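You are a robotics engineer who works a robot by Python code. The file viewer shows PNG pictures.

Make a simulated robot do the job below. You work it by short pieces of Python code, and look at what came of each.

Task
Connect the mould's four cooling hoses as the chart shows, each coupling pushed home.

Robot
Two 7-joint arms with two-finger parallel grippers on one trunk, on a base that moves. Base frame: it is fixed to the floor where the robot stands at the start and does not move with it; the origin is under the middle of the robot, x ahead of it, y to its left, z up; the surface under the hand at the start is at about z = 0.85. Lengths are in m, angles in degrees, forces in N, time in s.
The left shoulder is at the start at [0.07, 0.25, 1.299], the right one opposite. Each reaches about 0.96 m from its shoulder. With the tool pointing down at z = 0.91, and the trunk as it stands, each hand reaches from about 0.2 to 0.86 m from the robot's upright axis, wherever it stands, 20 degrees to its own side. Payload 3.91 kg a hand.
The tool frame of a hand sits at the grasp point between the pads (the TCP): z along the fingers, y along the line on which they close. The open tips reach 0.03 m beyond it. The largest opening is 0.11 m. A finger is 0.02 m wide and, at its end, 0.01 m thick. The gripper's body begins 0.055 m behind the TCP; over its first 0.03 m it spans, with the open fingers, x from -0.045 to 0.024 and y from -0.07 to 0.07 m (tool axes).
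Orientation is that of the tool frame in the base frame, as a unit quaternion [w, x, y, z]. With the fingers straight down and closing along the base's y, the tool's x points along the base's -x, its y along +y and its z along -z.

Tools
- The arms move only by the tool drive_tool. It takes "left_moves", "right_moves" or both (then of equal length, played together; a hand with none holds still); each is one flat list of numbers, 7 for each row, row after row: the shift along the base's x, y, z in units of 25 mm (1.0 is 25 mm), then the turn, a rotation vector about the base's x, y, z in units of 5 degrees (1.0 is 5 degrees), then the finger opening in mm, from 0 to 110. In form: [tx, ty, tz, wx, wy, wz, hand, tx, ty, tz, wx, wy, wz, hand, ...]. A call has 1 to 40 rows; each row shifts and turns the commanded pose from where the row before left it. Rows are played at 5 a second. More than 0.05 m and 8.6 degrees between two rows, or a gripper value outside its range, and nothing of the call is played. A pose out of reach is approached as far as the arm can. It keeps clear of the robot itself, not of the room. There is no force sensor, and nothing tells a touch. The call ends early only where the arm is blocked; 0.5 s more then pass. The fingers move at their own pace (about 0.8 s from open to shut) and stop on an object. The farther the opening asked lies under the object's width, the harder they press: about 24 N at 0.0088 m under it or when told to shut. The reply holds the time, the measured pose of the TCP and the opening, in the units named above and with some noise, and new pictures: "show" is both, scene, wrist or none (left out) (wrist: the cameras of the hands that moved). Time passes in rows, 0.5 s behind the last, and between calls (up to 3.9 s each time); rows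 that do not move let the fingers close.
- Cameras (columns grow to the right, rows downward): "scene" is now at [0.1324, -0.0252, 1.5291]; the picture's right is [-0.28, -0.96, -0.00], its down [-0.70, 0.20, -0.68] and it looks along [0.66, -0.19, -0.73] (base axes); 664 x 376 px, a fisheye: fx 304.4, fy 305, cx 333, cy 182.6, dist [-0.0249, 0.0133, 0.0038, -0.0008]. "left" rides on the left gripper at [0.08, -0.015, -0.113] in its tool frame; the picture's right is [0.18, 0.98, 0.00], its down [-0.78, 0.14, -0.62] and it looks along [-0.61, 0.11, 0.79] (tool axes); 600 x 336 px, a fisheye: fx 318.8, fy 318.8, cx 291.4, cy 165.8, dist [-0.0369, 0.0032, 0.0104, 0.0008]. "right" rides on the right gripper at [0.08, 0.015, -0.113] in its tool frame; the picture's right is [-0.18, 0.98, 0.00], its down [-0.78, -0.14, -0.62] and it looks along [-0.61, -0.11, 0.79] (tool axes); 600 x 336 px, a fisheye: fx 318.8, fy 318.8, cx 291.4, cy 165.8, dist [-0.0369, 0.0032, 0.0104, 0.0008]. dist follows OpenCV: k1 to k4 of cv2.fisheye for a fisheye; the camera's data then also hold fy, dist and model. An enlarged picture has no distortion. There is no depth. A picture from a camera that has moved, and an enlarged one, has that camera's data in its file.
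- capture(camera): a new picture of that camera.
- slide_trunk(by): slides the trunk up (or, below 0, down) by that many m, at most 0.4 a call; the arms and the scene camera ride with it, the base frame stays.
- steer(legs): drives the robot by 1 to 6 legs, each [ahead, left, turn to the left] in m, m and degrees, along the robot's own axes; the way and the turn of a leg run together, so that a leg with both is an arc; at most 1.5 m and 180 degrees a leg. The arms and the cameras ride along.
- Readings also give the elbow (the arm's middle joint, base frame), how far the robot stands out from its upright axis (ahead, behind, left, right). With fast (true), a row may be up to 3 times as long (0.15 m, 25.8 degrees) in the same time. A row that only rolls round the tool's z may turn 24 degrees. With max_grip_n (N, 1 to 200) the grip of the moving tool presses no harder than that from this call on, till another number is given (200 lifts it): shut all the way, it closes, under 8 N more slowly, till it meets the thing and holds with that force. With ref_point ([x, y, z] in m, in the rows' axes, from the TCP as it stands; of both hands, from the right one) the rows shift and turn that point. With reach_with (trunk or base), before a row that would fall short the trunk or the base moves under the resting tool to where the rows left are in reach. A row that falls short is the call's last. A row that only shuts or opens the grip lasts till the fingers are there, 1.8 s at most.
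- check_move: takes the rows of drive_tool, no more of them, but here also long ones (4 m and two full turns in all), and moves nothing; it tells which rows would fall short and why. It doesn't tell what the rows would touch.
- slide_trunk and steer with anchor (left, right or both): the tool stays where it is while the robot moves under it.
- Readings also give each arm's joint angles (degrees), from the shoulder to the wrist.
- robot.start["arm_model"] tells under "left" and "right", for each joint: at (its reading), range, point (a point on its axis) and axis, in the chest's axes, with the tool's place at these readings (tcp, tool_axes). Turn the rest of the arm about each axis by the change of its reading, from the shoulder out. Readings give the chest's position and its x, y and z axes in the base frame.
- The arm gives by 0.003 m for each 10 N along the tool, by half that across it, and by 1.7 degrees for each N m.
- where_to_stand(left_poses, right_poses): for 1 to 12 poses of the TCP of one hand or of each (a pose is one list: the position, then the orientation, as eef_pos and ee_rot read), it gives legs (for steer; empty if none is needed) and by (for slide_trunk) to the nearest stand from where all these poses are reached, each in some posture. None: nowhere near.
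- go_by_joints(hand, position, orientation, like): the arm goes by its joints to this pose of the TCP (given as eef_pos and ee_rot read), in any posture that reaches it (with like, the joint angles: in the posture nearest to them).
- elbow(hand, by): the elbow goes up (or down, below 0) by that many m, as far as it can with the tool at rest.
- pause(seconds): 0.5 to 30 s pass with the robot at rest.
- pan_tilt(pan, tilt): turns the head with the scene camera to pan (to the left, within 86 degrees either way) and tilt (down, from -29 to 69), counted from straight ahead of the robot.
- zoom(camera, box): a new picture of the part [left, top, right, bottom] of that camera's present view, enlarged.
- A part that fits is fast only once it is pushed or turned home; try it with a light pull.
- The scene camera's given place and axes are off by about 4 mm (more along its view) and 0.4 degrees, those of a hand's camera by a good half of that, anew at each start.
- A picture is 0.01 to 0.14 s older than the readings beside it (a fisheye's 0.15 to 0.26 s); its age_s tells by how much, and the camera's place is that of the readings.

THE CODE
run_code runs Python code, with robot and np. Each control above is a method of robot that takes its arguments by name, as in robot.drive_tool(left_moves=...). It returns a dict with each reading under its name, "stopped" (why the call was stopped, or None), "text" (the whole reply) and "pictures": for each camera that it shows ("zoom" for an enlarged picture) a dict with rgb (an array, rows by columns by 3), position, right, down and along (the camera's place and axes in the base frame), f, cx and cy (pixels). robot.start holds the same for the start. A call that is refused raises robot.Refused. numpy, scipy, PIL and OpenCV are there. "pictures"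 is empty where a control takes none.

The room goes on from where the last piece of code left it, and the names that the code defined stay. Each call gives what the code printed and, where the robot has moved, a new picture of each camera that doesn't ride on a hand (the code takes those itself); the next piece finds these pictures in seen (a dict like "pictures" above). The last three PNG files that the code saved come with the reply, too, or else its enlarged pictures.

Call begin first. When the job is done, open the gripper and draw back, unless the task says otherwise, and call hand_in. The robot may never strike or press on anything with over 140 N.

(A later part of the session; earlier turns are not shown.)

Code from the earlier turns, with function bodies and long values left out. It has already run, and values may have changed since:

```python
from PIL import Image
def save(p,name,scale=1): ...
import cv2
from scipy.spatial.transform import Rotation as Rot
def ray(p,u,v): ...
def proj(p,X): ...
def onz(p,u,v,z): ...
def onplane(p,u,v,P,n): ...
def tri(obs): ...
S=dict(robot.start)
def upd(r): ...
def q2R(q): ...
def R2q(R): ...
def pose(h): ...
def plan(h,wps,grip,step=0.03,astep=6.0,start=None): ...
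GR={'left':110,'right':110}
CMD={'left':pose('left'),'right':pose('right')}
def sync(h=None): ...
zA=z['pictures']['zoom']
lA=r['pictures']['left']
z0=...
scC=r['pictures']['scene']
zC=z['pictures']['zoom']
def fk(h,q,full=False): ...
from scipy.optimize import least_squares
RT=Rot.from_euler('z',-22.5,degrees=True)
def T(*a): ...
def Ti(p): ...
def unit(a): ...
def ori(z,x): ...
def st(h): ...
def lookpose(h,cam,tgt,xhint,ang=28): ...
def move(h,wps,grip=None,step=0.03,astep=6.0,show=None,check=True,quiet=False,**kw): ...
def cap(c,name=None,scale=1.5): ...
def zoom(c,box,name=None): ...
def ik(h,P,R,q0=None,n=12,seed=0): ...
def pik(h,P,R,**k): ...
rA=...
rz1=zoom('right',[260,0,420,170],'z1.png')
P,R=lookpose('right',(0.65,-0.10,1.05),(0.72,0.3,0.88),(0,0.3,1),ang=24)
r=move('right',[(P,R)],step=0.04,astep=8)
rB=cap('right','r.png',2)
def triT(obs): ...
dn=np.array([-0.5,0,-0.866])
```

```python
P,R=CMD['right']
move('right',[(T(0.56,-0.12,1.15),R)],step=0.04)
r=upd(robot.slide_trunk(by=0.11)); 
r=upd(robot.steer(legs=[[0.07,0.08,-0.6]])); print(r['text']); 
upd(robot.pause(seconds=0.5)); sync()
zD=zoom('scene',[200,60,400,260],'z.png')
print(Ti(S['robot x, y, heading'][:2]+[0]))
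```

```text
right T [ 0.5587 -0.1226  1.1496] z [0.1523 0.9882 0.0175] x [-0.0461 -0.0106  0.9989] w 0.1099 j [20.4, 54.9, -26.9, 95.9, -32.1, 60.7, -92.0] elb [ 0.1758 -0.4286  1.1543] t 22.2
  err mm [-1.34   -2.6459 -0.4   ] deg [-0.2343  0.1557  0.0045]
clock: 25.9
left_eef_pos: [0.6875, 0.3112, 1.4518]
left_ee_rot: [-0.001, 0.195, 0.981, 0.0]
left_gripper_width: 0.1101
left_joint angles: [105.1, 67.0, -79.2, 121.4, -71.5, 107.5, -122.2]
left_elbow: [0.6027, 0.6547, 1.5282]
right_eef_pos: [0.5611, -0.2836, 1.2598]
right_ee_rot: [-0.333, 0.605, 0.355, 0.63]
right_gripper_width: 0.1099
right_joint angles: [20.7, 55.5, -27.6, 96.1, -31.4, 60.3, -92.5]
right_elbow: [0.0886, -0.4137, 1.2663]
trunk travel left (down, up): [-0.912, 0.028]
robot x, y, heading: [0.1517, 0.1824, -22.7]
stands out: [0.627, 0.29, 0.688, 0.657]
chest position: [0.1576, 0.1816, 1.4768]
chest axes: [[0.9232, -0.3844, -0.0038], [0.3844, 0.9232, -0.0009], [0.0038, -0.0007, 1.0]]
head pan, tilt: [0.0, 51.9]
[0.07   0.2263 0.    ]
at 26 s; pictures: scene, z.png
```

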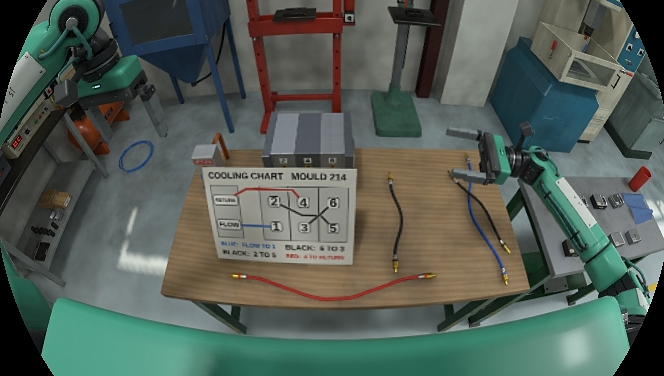

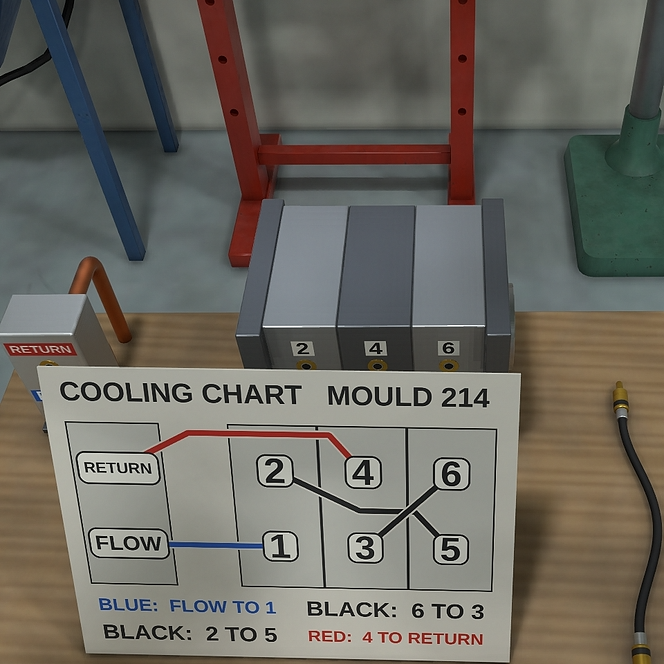

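```python
print('TL',triT([(z0,59,161),(zA,155,272),(zC,181,359),(zD,37,366)]))
print('TR',triT([(z0,555,200),(zA,571,313),(zC,555,366),(zD,520,374),(rz1,104,205)]))
print('BL',Ti(onz(zD,86,653,0.852)))
print('mould FR',triT([(zA,589,280),(zC,558,342),(zD,510,334),(rz1,409,336)]))
print('mould BR',triT([(zA,617,166),(zC,559,239),(zD,503,199),(rA,995/2,131/2)]))
for zz in (1.04,1.05): print([Ti(onz(zD,*p,zz)).round(3) for p in [(236,335),(510,334),(503,199),(260,199),(264,328),(485,327)]])
yaw=Rot.from_euler('z',-1.5,degrees=True)
CH_dn=yaw.apply([-0.5,0,-0.866]); CH_x=yaw.apply([0,-1,0])
CH_R=ori(CH_dn,CH_x)
CH_top=np.array([0.706,0.372,1.113])
r=move('left',[(T(0.72,0.42,1.36),CH_R),(T(CH_top-CH_dn*0.08),CH_R)],grip=60,step=0.035,astep=7)
upd(robot.pause(seconds=0.5))
lB=cap('left','l.png',2); rC=cap('right','r.png',2)
```

```text
TL (array([0.7132, 0.5837, 1.1098]), array([1.1, 0.9, 1.4, 0.4]))
TR (array([0.7   , 0.1627, 1.1149]), array([1.6, 1.6, 0.7, 2.4, 2.4]))
BL [0.5608 0.5864 0.852 ]
mould FR (array([0.8043, 0.1636, 1.0529]), array([2.4, 3.8, 2.2, 1.5]))
mould BR (array([1.0065, 0.1625, 1.0561]), array([2.7, 1.7, 2.3, 1.8]))
[array([0.815, 0.439, 1.04 ]), array([0.815, 0.164, 1.04 ]), array([1.026, 0.163, 1.04 ]), array([1.026, 0.442, 1.04 ]), array([0.824, 0.412, 1.04 ]), array([0.825, 0.189, 1.04 ])]
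[array([0.805, 0.436, 1.05 ]), array([0.806, 0.165, 1.05 ]), array([1.013, 0.164, 1.05 ]), array([1.014, 0.438, 1.05 ]), array([0.815, 0.409, 1.05 ]), array([0.816, 0.19 , 1.05 ])]
left T [0.7477 0.3691 1.1826] z [-0.4973  0.0142 -0.8674] x [-0.029  -0.9996  0.0003] w 0.0599 j [89.8, 13.6, -114.1, 50.4, -58.5, 96.9, -58.9] elb [0.5365 0.5531 1.4617] t 31.0
  err mm [ 1.6722 -1.8393  0.32  ] deg [-0.0205 -0.1622 -0.1618]
at 32 s; pictures: scene, l.png, r.png
```

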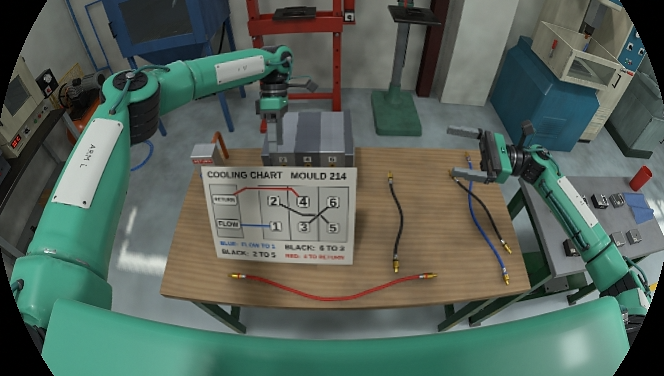

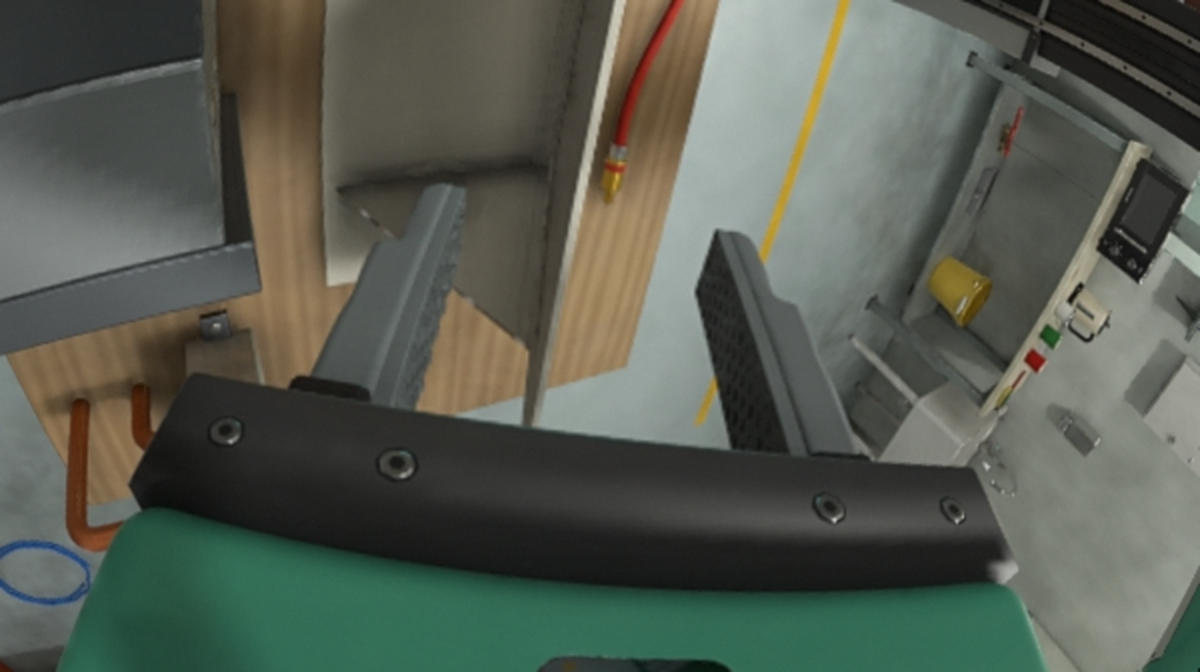

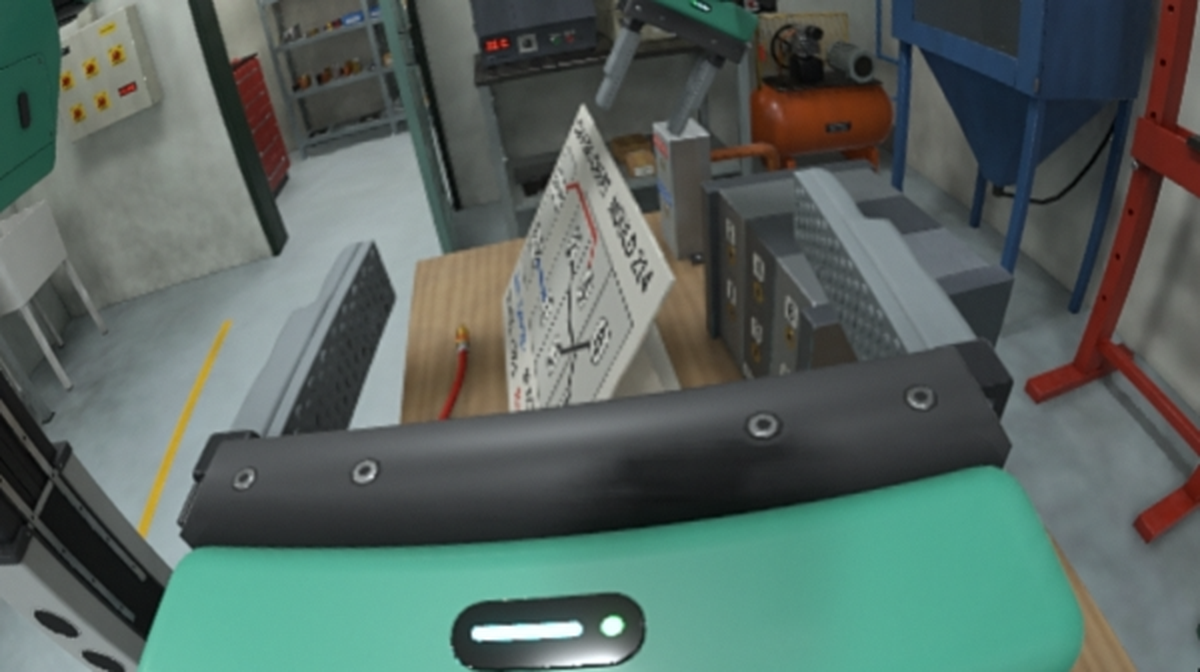

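```python
p,R=pose('left')
for uv in [(616,5),(583,190),(534,420)]:
    X=onz(lB,uv[0]/2,uv[1]/2,1.113); print(Ti(X),R.inv().apply(X-p))
# where the finger tips' inner faces are seen
for uv,y in [((465,188),-0.03),((716,231),0.03)]:
    X=onplane(lB,uv[0]/2,uv[1]/2,p+R.apply([0,0,0.03]),R.apply([0,0,1])); print(R.inv().apply(X-p))
r=move('left',[(T(CH_top+CH_dn*0.022),CH_R)],grip=50,step=0.015)
upd(robot.pause(seconds=0.5))
lB2=cap('left','l.png',2)
p,R=pose('left')
```

```text
[0.7062 0.3157 1.113 ] [0.0544 0.0001 0.0806]
[0.7063 0.3798 1.113 ] [-0.0097  0.0017  0.0814]
[0.7116 0.4901 1.113 ] [-0.12   -0.0002  0.0803]
[ 0.0102 -0.0316  0.03  ]
[0.0095 0.0333 0.03  ]
left T [0.6961 0.3728 1.0965] z [-0.5001  0.0164 -0.8658] x [-0.0296 -0.9996 -0.0018] w 0.0501 j [84.1, 17.3, -115.4, 59.9, -62.1, 87.5, -54.6] elb [0.5234 0.5795 1.4245] t 34.1
  err mm [1.1315 0.4873 2.552 ] deg [ 0.1048  0.0203 -0.194 ]
at 35 s; pictures: scene, l.png
```

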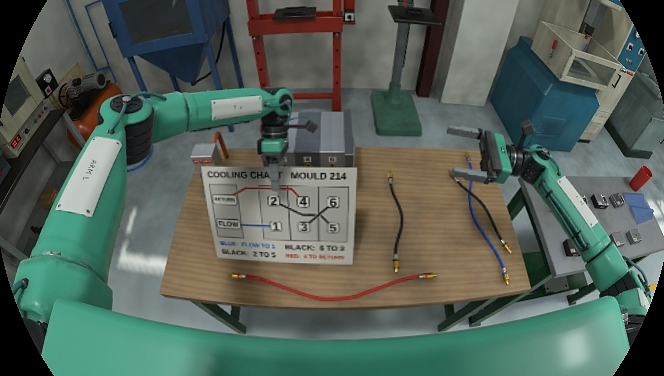

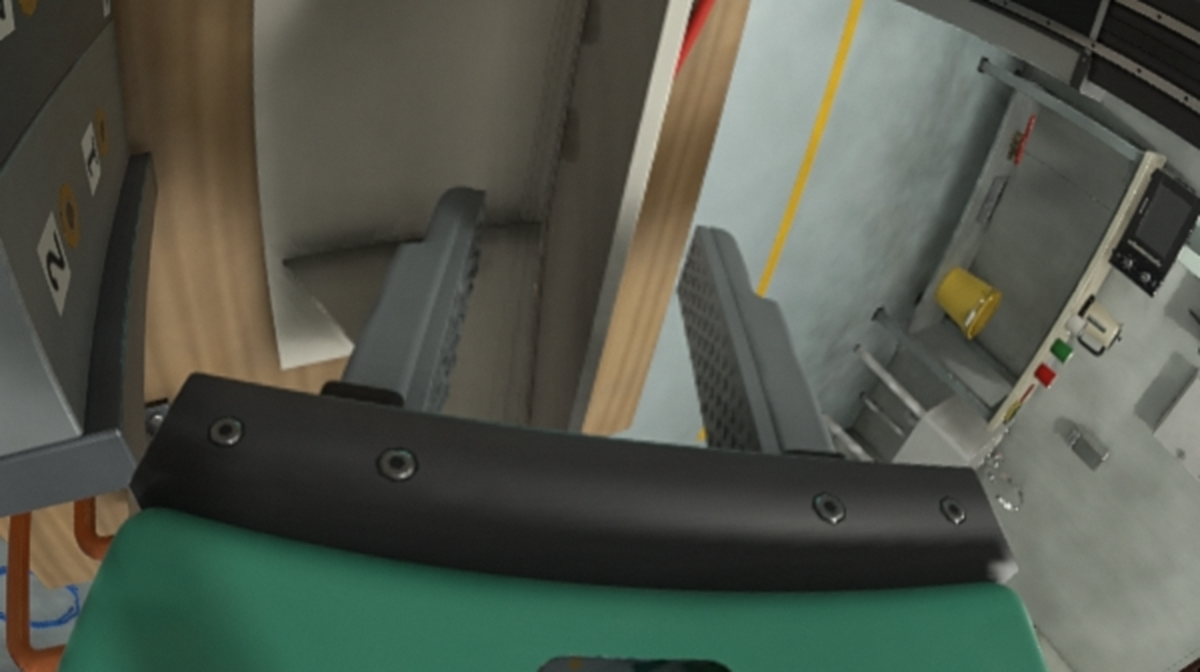

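```python
p,R=pose('left')
ys=[]
for uv in [(681,5),(627,225),(578,420)]:
    X=onz(lB2,uv[0]/2,uv[1]/2,1.113); t=R.inv().apply(X-p); print(Ti(X),t); ys.append(t[1])
def hold(h,grip,n=4,**kw):
    GR[h]=grip
    r=upd(robot.drive_tool(**{h+'_moves':[0,0,0,0,0,0,float(grip)]*n},**kw)); st(h); return r
dy=np.mean(ys); print(dy)
move('left',[(CMD['left'][0]+R.apply([0,np.clip(dy,-.004,.004),0.003]),None)],grip=20)
hold('left',0)
CH_grasp=(pose('left')[0].copy(),pose('left')[1]); CH_cmd=CMD['left']
upd(robot.pause(seconds=0.5)); zE0=zoom('scene',[190,130,370,290],'z0.png')
move('left',[(CMD['left'][0]+[0,0,0.012],None)],step=0.004)
upd(robot.pause(seconds=0.5)); st('left'); zE1=zoom('scene',[190,130,370,290],'z1.png')
rD=cap('right','r.png',2)
```

```text
[0.7041 0.3006 1.113 ] [ 0.072  -0.0005 -0.0194]
[0.7052 0.338  1.113 ] [ 0.0345 -0.0006 -0.0193]
[0.7066 0.3844 1.113 ] [-0.0119 -0.0006 -0.0192]
-0.0005445912086937094
left T [0.6957 0.3711 1.0934] z [-0.5027  0.0163 -0.8643] x [-0.031  -0.9995 -0.0008] w 0.0199 j [83.9, 17.3, -115.5, 60.0, -62.3, 87.3, -54.5] elb [0.5266 0.5792 1.4228] t 35.2
  err mm [ 1.6799 -1.2627  2.3219] deg [ 0.0519  0.191  -0.2781]
left T [0.6948 0.372  1.0923] z [-0.4993  0.0173 -0.8663] x [-0.0273 -0.9996 -0.0042] w 0.0026 j [83.9, 17.4, -115.5, 60.1, -62.3, 87.2, -54.5] elb [0.5266 0.5792 1.4228] t 36.4
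left T [0.6946 0.3727 1.1048] z [-0.4966  0.018  -0.8678] x [-0.0285 -0.9996 -0.0044] w 0.0026 j [85.0, 18.0, -115.2, 61.3, -62.2, 87.8, -53.8] elb [0.5263 0.5837 1.4285] t 37.9
  err mm [0.5833 0.3396 1.7219] deg [ 0.249  -0.2131 -0.1348]
left T [0.6945 0.3726 1.1047] z [-0.4978  0.0169 -0.8671] x [-0.0297 -0.9996 -0.0024] w 0.0026 j [84.9, 18.0, -115.2, 61.3, -62.2, 87.8, -53.8] elb [0.5263 0.5837 1.4285] t 38.4
at 38 s; pictures: scene, z0.png, z1.png, r.png
```

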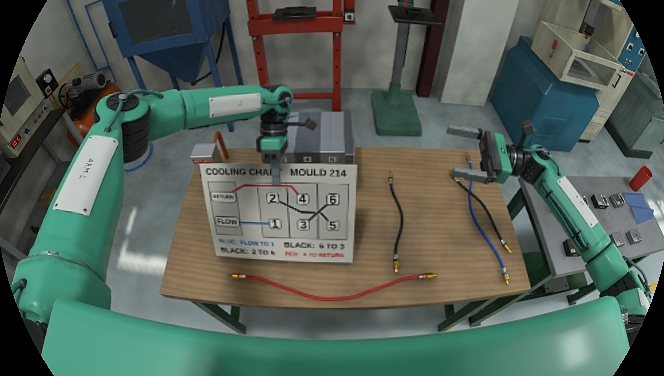

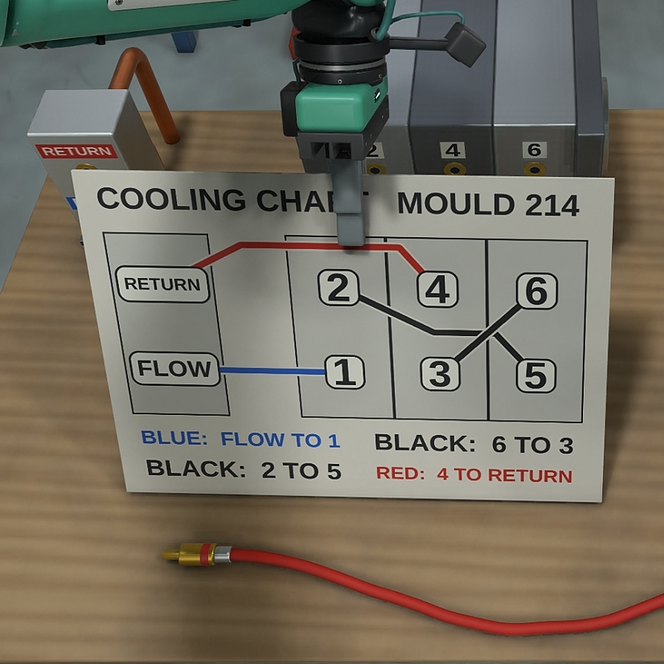

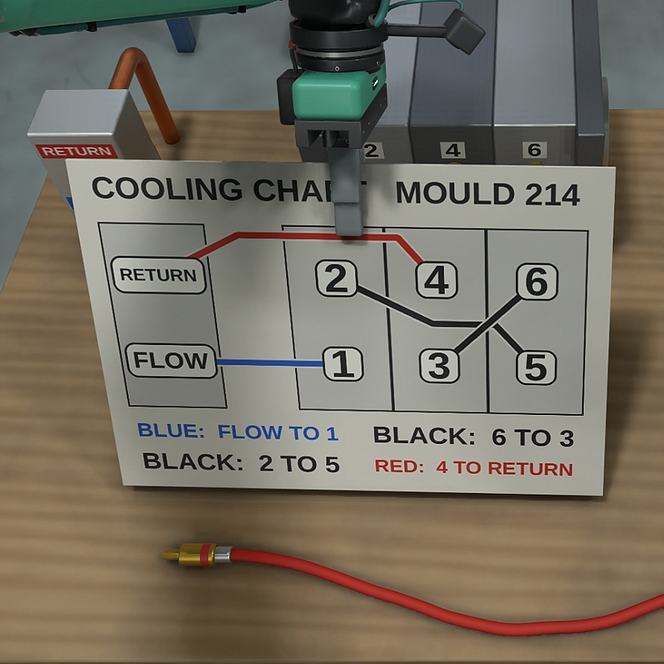

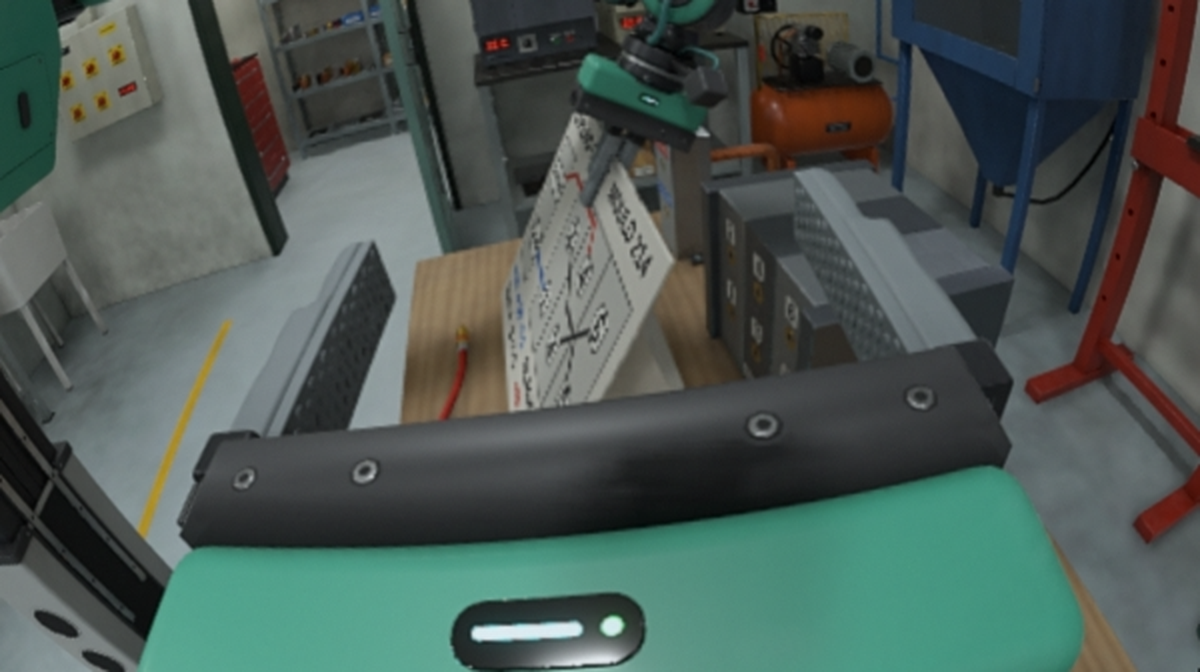

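```python
R1=Rot.from_euler('z',90,degrees=True)*CH_R
R2=Rot.from_euler('z',181.5,degrees=True)*CH_R
wps=[(T(0.68,0.372,1.2),None),(T(0.68,0.372,1.34),None),(T(0.72,0.37,1.345),R1),(T(0.78,0.33,1.345),R2)]
rows,e,g=plan('left',wps+[(T(0.875,0.30,1.33),None),(T(0.875,0.30,1.29),None)],0,0.04,8); print(len(rows),robot.check_move(left_moves=sum(rows,[]))['text'])
r=move('left',wps[:2],step=0.02)
upd(robot.pause(seconds=0.5))
zE=zoom('scene',[170,60,400,290],'z1.png')
```

```text
35 every row is in reach
left T [0.6815 0.3732 1.342 ] z [-0.4996  0.0206 -0.866 ] x [-0.0307 -0.9995 -0.0061] w 0.0002 j [104.7, 24.2, -110.0, 73.9, -52.3, 102.4, -45.0] elb [0.5022 0.6216 1.5623] t 41.3
  err mm [1.4591 1.1906 2.    ] deg [ 0.3499 -0.0139 -0.2599]
at 42 s; pictures: scene, z1.png
```

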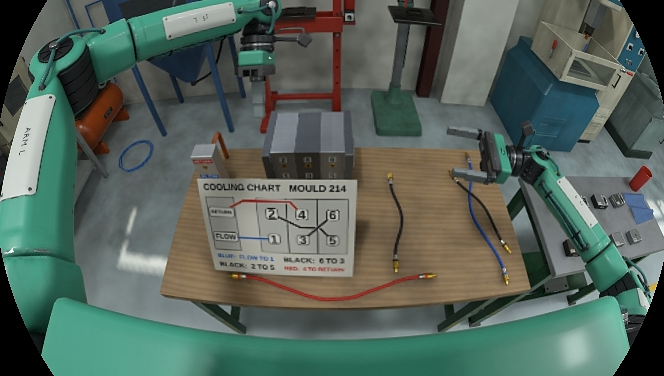

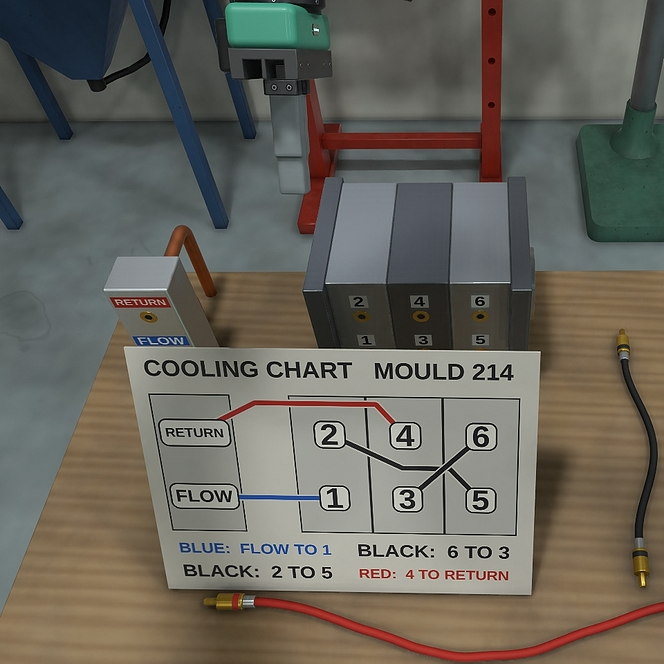

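```python
def fitchart(p,px,x0=None):
    # chart corners TL,TR,BL,BR in its own frame (origin: bottom front edge middle)
    M=np.array([[0.147,0.211,0.262],[0.147,-0.211,0.262],[0,0.211,0.002],[0,-0.211,0.002]])
    def res(x):
        W=Rot.from_rotvec(x[3:]).apply(M)+x[:3]
        return np.concatenate([proj(p,T(w))-np.array(q) for w,q in zip(W,px) if q is not None])
    s=least_squares(res,np.array([0.555,0.375,0.85,0,0,0.]))
    return s.x[:3].round(4),np.degrees(s.x[3:]).round(2),np.abs(s.fun).max().round(1)
print(fitchart(zE0,[(72,170),(615,178),(127,492),(602,502)]))
print(fitchart(zE1,[(66,160),(616,167),(122,486),(603,495)]))
print(fitchart(zE,[(124,347),(540,351),(168,589),(532,595)]))
for p,px in [(zE0,[(127,492),(602,502)]),(zE,[(168,589),(532,595)])]: print([Ti(onz(p,*q,0.852)) for q in px])
for p,px in [(zE0,[(72,170),(615,178)]),(zE,[(124,347),(540,351)])]: print([Ti(onz(p,*q,1.113)) for q in px])
print(S['text'] if 'text' in S else '', robot.pause(seconds=0.5)['text'])
```

```text
(array([0.5545, 0.3767, 0.8512]), array([-0.38,  1.67, -1.66]), np.float64(0.9))
(array([0.5554, 0.3768, 0.8629]), array([-0.21,  1.53, -1.42]), np.float64(0.5))
(array([0.5135, 0.3766, 0.8526]), array([-0.55,  1.79, -1.38]), np.float64(0.2))
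[array([0.5601, 0.5866, 0.852 ]), array([0.5494, 0.1663, 0.852 ])]
[array([0.5187, 0.5875, 0.852 ]), array([0.5102, 0.1656, 0.852 ])]
[array([0.7105, 0.5817, 1.113 ]), array([0.7007, 0.1631, 1.113 ])]
[array([0.6695, 0.5832, 1.113 ]), array([0.6628, 0.1646, 1.113 ])]
clock: 0.0
left_eef_pos: [0.4979, -0.0585, 1.2702]
left_ee_rot: [-0.001, 0.0, 1.0, 0.0]
left_gripper_width: 0.1101
left_joint angles: [106.2, 11.3, -84.3, 95.6, -73.3, 97.0, -93.8]
left_elbow: [0.4498, 0.3096, 1.4117]
right_eef_pos: [0.3622, -0.4499, 1.261]
right_ee_rot: [-0.001, -0.001, 1.0, 0.001]
right_gripper_width: 0.1099
right_joint angles: [39.4, 91.4, -12.1, 126.6, -72.1, 110.9, -140.8]
right_elbow: [0.0824, -0.6528, 1.3144]
trunk travel left (down, up): [-0.734, 0.206]
robot x, y, heading: [0.0006, 0.0017, 0.1]
stands out: [0.544, 0.29, 0.367, 0.726]
chest position: [0.0031, -0.0027, 1.2994]
chest axes: [[1.0, 0.0, -0.0031], [0.0, 1.0, 0.0018], [0.0031, -0.0018, 1.0]]
head pan, tilt: [-16.1, 46.7] clock: 42.3
left_eef_pos: [0.7721, 0.0841, 1.3419]
left_ee_rot: [-0.138, -0.525, 0.811, 0.219]
left_gripper_width: 0.0002
left_joint angles: [104.7, 24.2, -110.0, 73.9, -52.3, 102.3, -44.9]
left_elbow: [0.7019, 0.3821, 1.5623]
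right_eef_pos: [0.5595, -0.284, 1.2588]
right_ee_rot: [-0.333, 0.605, 0.354, 0.631]
right_gripper_width: 0.1099
right_joint angles: [20.8, 55.8, -27.5, 96.5, -31.2, 60.1, -92.2]
right_elbow: [0.0873, -0.4136, 1.263]
trunk travel left (down, up): [-0.907, 0.033]
robot x, y, heading: [0.1513, 0.1823, -22.7]
stands out: [0.773, 0.29, 0.48, 0.661]
chest position: [0.1549, 0.1798, 1.4742]
chest axes: [[0.9231, -0.3846, -0.0039], [0.3846, 0.9231, 0.001], [0.0032, -0.0024, 1.0]]
head pan, tilt: [0.0, 51.9]
at 42 s; pictures: scene
```

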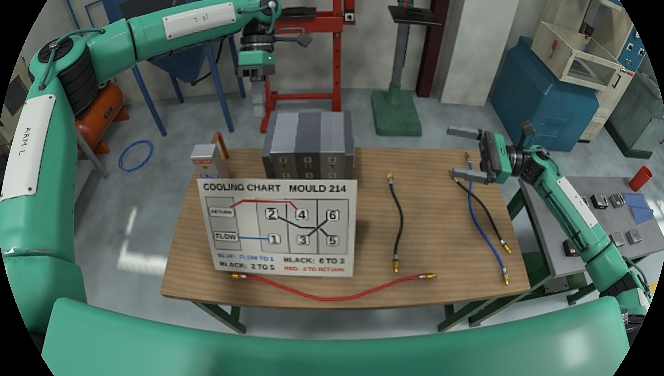

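```python
S.pop('text',None)
def avgpose(h,n=12):
    ps=[];Rs=[];js=[]
    for i in range(n):
        r=robot.capture(camera=h); ps.append(r[h+'_eef_pos']); q=r[h+'_ee_rot']; Rs.append([q[1],q[2],q[3],q[0]])
    return np.mean(ps,0),Rot.from_quat(Rs).mean(),np.std(ps,0)
print(robot.capture(camera='left').keys())
CH_top2=CH_top+[-0.0405,0.003,0]
move('left',[(T(CH_top2-CH_dn*0.08),CH_R)],grip=50,step=0.035)
move('left',[(T(CH_top2+CH_dn*0.036),CH_R)],grip=50,step=0.015)
upd(robot.pause(seconds=0.5))
lB2=cap('left','l.png',2); p,R=pose('left')
```

```text
dict_keys(['stopped', 'text', 'taken', 'pictures'])
left T [0.7102 0.3754 1.1845] z [-0.5019  0.0201 -0.8647] x [-0.0306 -0.9995 -0.0055] w 0.0503 j [92.1, 18.9, -115.1, 62.9, -57.9, 93.2, -53.4] elb [0.5255 0.586  1.4783] t 43.8
  err mm [4.7313 1.4083 2.22  ] deg [ 0.3213  0.14   -0.2511]
left T [0.647  0.3751 1.0823] z [-0.5005  0.019  -0.8655] x [-0.0303 -0.9995 -0.0045] w 0.0503 j [84.4, 21.8, -117.5, 71.8, -63.4, 81.8, -48.8] elb [0.5115 0.6065 1.4301] t 45.8
  err mm [-0.4817 -0.4163  0.476 ] deg [ 0.2587  0.0488 -0.235 ]
at 46 s; pictures: scene, l.png
```

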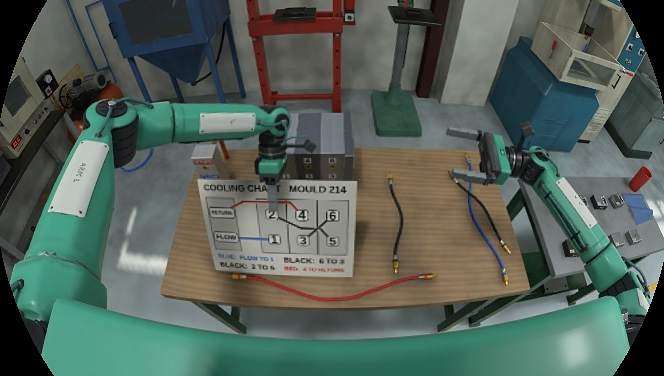

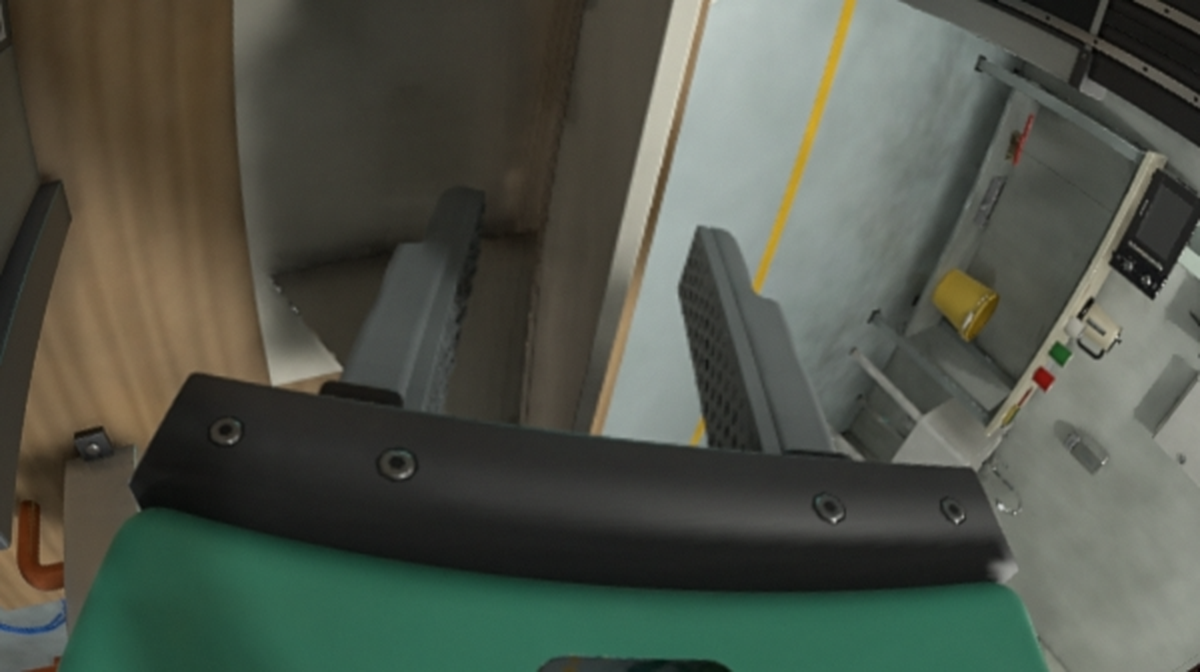

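```python
def avgpose(h,n=6):
    ps=[];Rs=[];ws=[]
    for i in range(n):
        r=upd(robot.pause(seconds=0.5)); ps.append(r[h+'_eef_pos']); q=r[h+'_ee_rot']; Rs.append([q[1],q[2],q[3],q[0]]); ws.append(r[h+'_gripper_width'])
    p=np.mean(ps,0); R=Rot.from_quat(Rs).mean()
    print(' avg T',Ti(p),'err mm',Ti(p-CMD[h][0])*1000,'deg',np.degrees(Ti((R*CMD[h][1].inv()).as_rotvec())),'sd',np.std(ps,0)*1000,'w',ws,'j',S[h+'_joint angles'])
    return p,R
avgpose('left',4)
hold('left',0,6)
avgpose('left',4)
box=[235,165,315,245]
ims=[zoom('scene',box)['rgb']]
move('left',[(CMD['left'][0]+[0,0,0.008],None)],step=0.003)
ims.append(zoom('scene',box)['rgb'])
avgpose('left',6)
ims.append(zoom('scene',box)['rgb'])
hold('left',0,3)
avgpose('left',4)
ims.append(zoom('scene',box)['rgb'])
Image.fromarray(np.vstack([np.hstack(ims[:2]),np.hstack(ims[2:])])).save('m.png')
```

```text
avg T [0.6472 0.3749 1.0826] err mm [-0.3127 -0.5628  0.776 ] deg [ 0.2587  0.0488 -0.235 ] sd [0. 0. 0.] w [0.0503, 0.0503, 0.0503, 0.0503] j [84.4, 21.7, -117.5, 71.8, -63.4, 81.8, -48.8]
left T [0.6479 0.3741 1.0809] z [-0.5007  0.0183 -0.8654] x [-0.0276 -0.9996 -0.0052] w 0.0029 j [85.3, 21.1, -119.5, 71.7, -62.0, 80.8, -49.3] elb [0.5199 0.6035 1.4358] t 50.1
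 avg T [0.6478 0.3741 1.081 ] err mm [ 0.3375 -1.3488 -0.824 ] deg [ 0.3     0.0565 -0.082 ] sd [0.     0.0433 0.    ] w [0.0029, 0.0029, 0.0029, 0.0029] j [85.3, 21.1, -119.5, 71.7, -62.0, 80.8, -49.3]
left T [0.6491 0.375  1.0914] z [-0.4991  0.018  -0.8663] x [-0.03   -0.9995 -0.0034] w 0.0029 j [86.2, 21.5, -119.1, 72.4, -61.8, 81.3, -49.0] elb [0.5178 0.6054 1.4422] t 53.1
  err mm [ 1.5799 -0.4283  1.576 ] deg [ 0.1961 -0.0424 -0.2189]
 avg T [0.649  0.375  1.0912] err mm [ 1.5029 -0.4602  1.376 ] deg [ 0.1961 -0.0424 -0.2189] sd [0.0373 0.     0.    ] w [0.0029, 0.0029, 0.0029, 0.0029, 0.0029, 0.0029] j [86.1, 21.5, -119.1, 72.4, -61.8, 81.3, -49.0]
left T [0.649  0.375  1.0912] z [-0.4991  0.018  -0.8663] x [-0.03   -0.9995 -0.0034] w 0.0029 j [86.1, 21.5, -119.1, 72.4, -61.8, 81.3, -49.0] elb [0.5197 0.6049 1.4398] t 56.8
 avg T [0.649  0.375  1.0912] err mm [ 1.4875 -0.4665  1.376 ] deg [ 0.1961 -0.0424 -0.2189] sd [0. 0. 0.] w [0.0029, 0.0029, 0.0029, 0.0029] j [86.1, 21.5, -119.1, 72.4, -61.8, 81.3, -49.0]
at 59 s; pictures: scene, m.png
```

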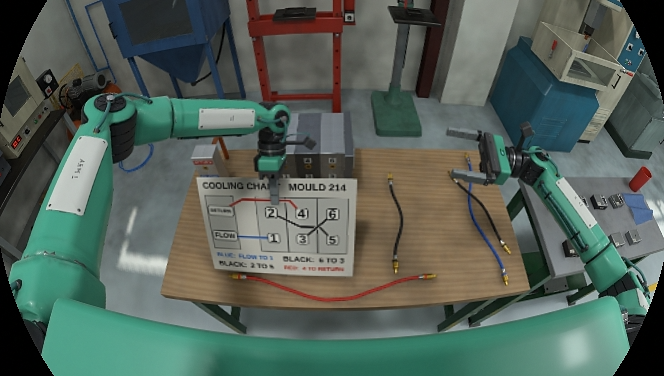

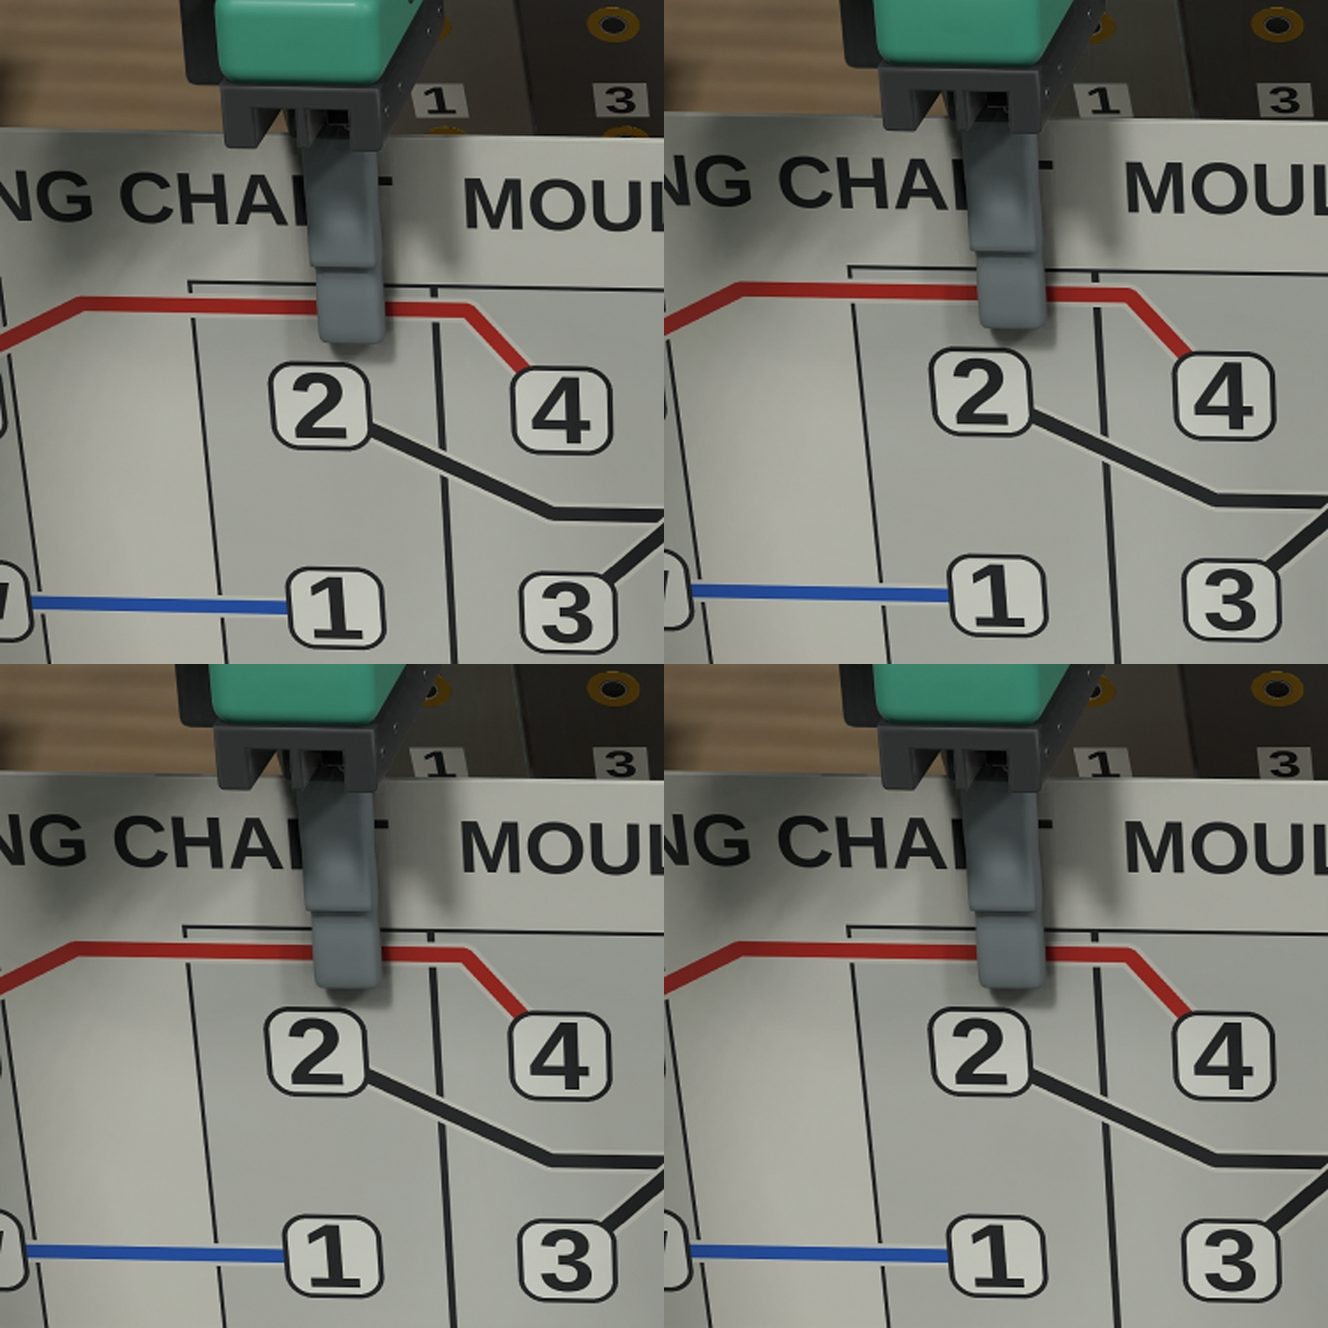

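```python
def lview(): 
    upd(robot.pause(seconds=0.5)); return zoom('scene',box)['rgb']
base=CMD['left'][0].copy()
ims=[]
for stp in (0.004,0.008,0.016):
    move('left',[(base+[0,0,0.016],None)],step=stp,quiet=True)
    ims.append(lview()); print(stp,S['left_gripper_width'])
    move('left',[(base,None)],step=0.004,quiet=True)
ims.append(zoom('scene',[190,130,370,290])['rgb'])
Image.fromarray(np.vstack([np.hstack(ims[:2]),np.hstack(ims[2:])])).save('m.png')
```

```text
0.004 0.0029
0.008 0.0029
0.016 0.0029
at 66 s; pictures: scene, m.png
```

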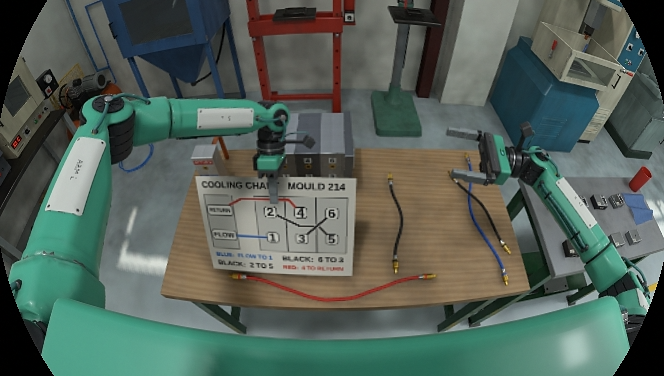

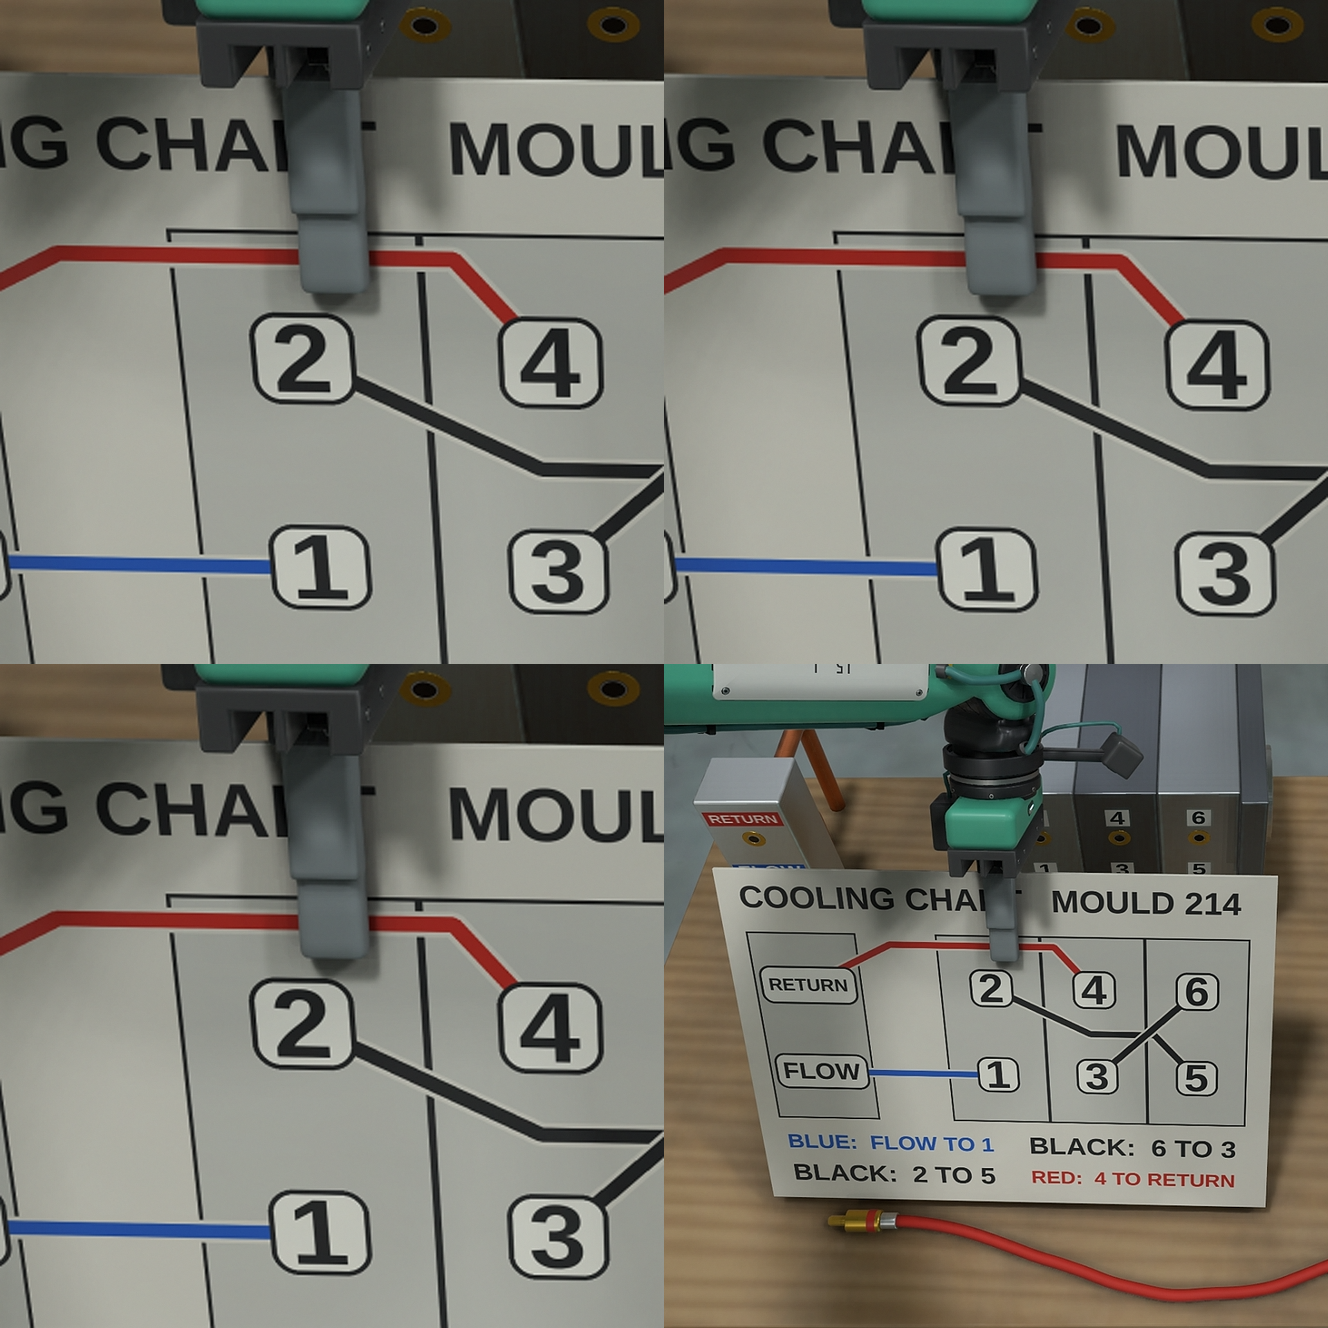

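```python
move('left',[(base-[0,0,0.008],None)],step=0.004)
upd(robot.pause(seconds=0.5))
def projN(p,X):
    d=X-p['position']; c=np.stack([d@p['right'],d@p['down'],d@p['along']],-1)
    f=p['f']; fy=p.get('fy',f)
    if p.get('model')=='fisheye':
        k=p['dist']; r=np.hypot(c[...,0],c[...,1])+1e-12; th=np.arctan2(r,c[...,2]); t2=th*th
        s=th*(1+k[0]*t2+k[1]*t2**2+k[2]*t2**3+k[3]*t2**4)/r
    else: s=1/np.maximum(c[...,2],1e-6)
    return p['cx']+f*c[...,0]*s,p['cy']+fy*c[...,1]*s
def topmap(ps,z=0.858,ur=(0.36,1.08),vr=(-0.46,0.78),res=0.001,name='map.png',grid=0.1):
    us=np.arange(ur[1],ur[0],-res); vs=np.arange(vr[1],vr[0],-res)
    V,U=np.meshgrid(vs,us); X=RT.apply(np.stack([U,V,np.full_like(U,z)],-1).reshape(-1,3)).reshape(U.shape+(3,))
    out=np.zeros(U.shape+(3,),np.uint8)
    for p in ps:
        a,b=projN(p,X); h,w=p['rgb'].shape[:2]
        im=cv2.remap(np.ascontiguousarray(p['rgb']),a.astype(np.float32),b.astype(np.float32),cv2.INTER_CUBIC)
        m=(a>=0)&(a<w-1)&(b>=0)&(b<h-1); out[m]=im[m]
    ov=out.copy()
    for u in np.arange(np.ceil(ur[0]/grid)*grid,ur[1],grid):
        y=int(round((ur[1]-u)/res)); cv2.line(ov,(0,y),(ov.shape[1],y),(255,255,255),1); cv2.putText(out,'%.2f'%u,(2,y-2),0,0.4,(255,255,0),1); cv2.putText(ov,'%.2f'%u,(2,y-2),0,0.4,(255,255,0),1)
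    for v in np.arange(np.ceil(vr[0]/grid)*grid,vr[1],grid):
        x=int(round((vr[1]-v)/res)); cv2.line(ov,(x,0),(x,ov.shape[0]),(255,255,255),1); cv2.putText(out,'%.2f'%v,(x+2,12),0,0.4,(255,255,0),1); cv2.putText(ov,'%.2f'%v,(x+2,12),0,0.4,(255,255,0),1)
    out=cv2.addWeighted(out,0.7,ov,0.3,0)
    Image.fromarray(out).save(name); return out
topmap([scC,zoom('scene',[150,120,360,330]),zoom('scene',[340,120,540,320])]);
```

```text
left T [0.6491 0.3758 1.0821] z [-0.4994  0.0184 -0.8662] x [-0.0316 -0.9995 -0.003 ] w 0.0029 j [84.7, 21.6, -118.2, 71.6, -63.0, 81.4, -49.1] elb [0.5164 0.6076 1.433 ] t 67.1
  err mm [1.5891 0.3332 0.276 ] deg [ 0.1717 -0.0256 -0.3119]
at 68 s; pictures: scene, map.png
```

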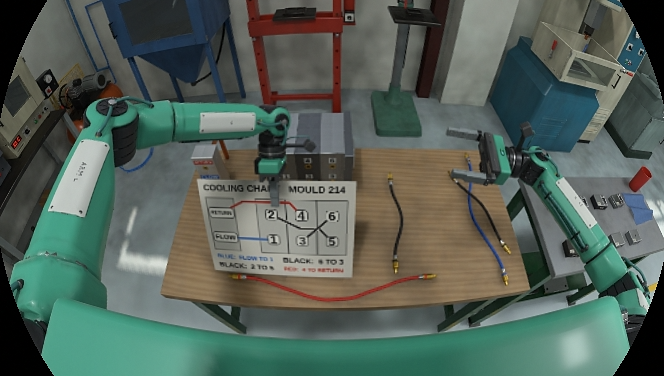

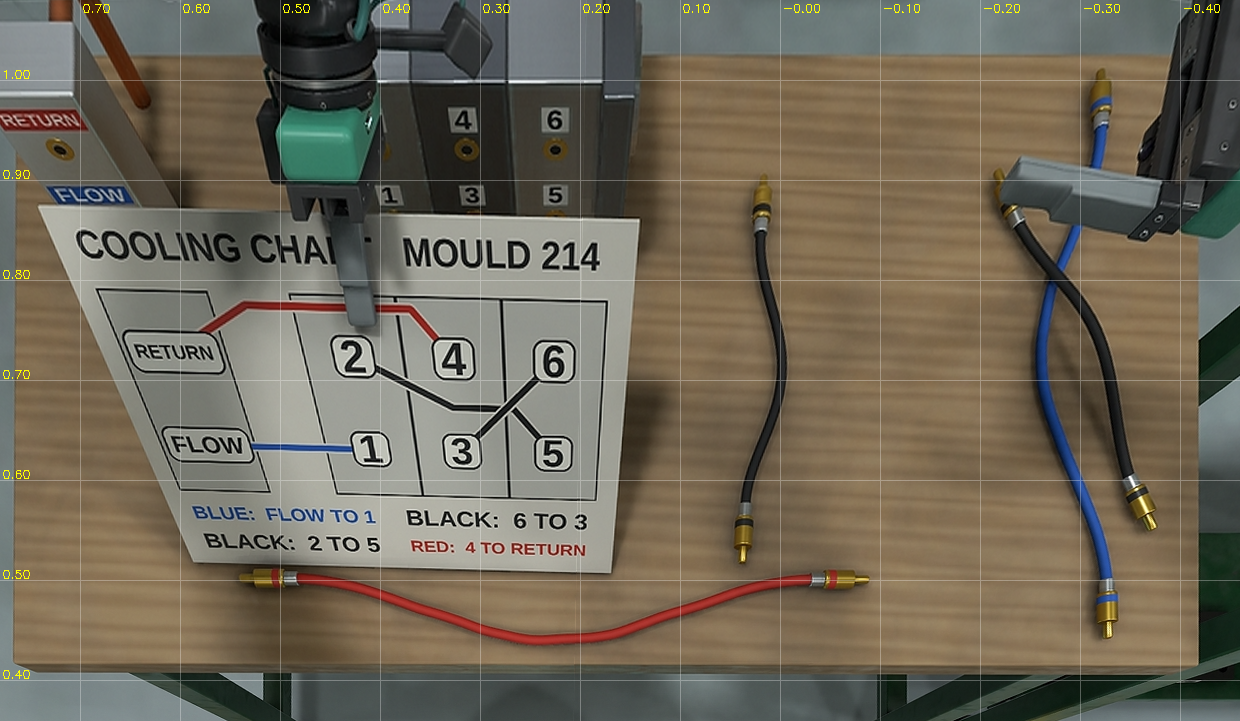

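```python
hold('left',50,4)
move('left',[(T(CH_top2-CH_dn*0.07),CH_R)],step=0.02)
move('left',[(T(0.6,0.55,1.42),ori((0,0,-1),(0,-1,0)))],step=0.04)
def vert(yaw): return ori((0,0,-1),(np.cos(np.radians(yaw)),np.sin(np.radians(yaw)),0))
move('right',[(T(0.66,-0.15,1.2),vert(20))],grip=40,step=0.04,astep=8)
upd(robot.steer(legs=[[0,-0.25,0]])); upd(robot.slide_trunk(by=-0.12)); upd(robot.pause(seconds=0.5)); sync()
print(Ti(S['robot x, y, heading'][:2]+[0]),S['robot x, y, heading'][2])
move('right',[(T(0.80,-0.25,1.0),vert(20))],step=0.03)
upd(robot.pause(seconds=0.5)); r1=cap('right','r1.png',2)
move('right',[(T(0.74,-0.317,0.95),vert(20))],step=0.03)
upd(robot.pause(seconds=0.5)); r2=cap('right','r2.png',2)
```

```text
left T [0.6487 0.3757 1.0826] z [-0.4995  0.0114 -0.8662] x [-0.0298 -0.9995  0.004 ] w 0.0499 j [84.7, 21.7, -118.1, 71.7, -62.9, 81.3, -49.3] elb [0.5162 0.6068 1.433 ] t 68.9
left T [0.7023 0.3748 1.176 ] z [-0.4995  0.0114 -0.8662] x [-0.0298 -0.9995  0.004 ] w 0.0499 j [90.6, 19.7, -114.4, 64.4, -59.4, 91.7, -52.6] elb [0.5246 0.5924 1.4698] t 70.7
  err mm [1.8438 0.7169 2.38  ] deg [-0.2275 -0.02   -0.2049]
left T [0.5988 0.5522 1.4221] z [-0.0033  0.0022 -1.    ] x [-0.0043 -1.     -0.0022] w 0.0499 j [124.6, 58.9, -112.5, 108.8, -71.2, 92.0, -43.4] elb [0.3275 0.8106 1.5935] t 73.5
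  err mm [-1.2281  2.1716  2.1   ] deg [ 0.1273  0.1905 -0.2469]
right T [ 0.6571 -0.1488  1.2006] z [-0.0052  0.0023 -1.    ] x [ 0.9398  0.3417 -0.0041] w 0.0397 j [62.6, 57.9, -65.5, 97.9, -103.9, 92.6, 16.6] elb [ 0.344  -0.3543  1.3843] t 76.8
  err mm [-2.9483  1.2174  0.6   ] deg [ 0.1305  0.2966 -0.0206]
[ 0.0693 -0.0223  0.    ] -22.3
right T [ 0.7996 -0.2488  0.9999] z [-0.0026  0.0011 -1.    ] x [ 0.9384  0.3454 -0.002 ] w 0.0397 j [66.5, 27.2, -71.2, 63.8, -111.9, 87.2, 13.4] elb [ 0.4745 -0.4403  1.2188] t 84.4
  err mm [-0.4417  1.2421 -0.1   ] deg [0.0653 0.1483 0.2085]
right T [ 0.7413 -0.3184  0.9495] z [-0.0015  0.0037 -1.    ] x [ 0.9384  0.3454 -0.0001] w 0.0397 j [59.3, 38.5, -71.5, 74.8, -112.4, 82.2, 13.7] elb [ 0.4212 -0.5099  1.1981] t 86.2
  err mm [ 1.2587 -1.3668 -0.5   ] deg [0.2136 0.083  0.2085]
at 87 s; pictures: scene, r1.png, r2.png
```

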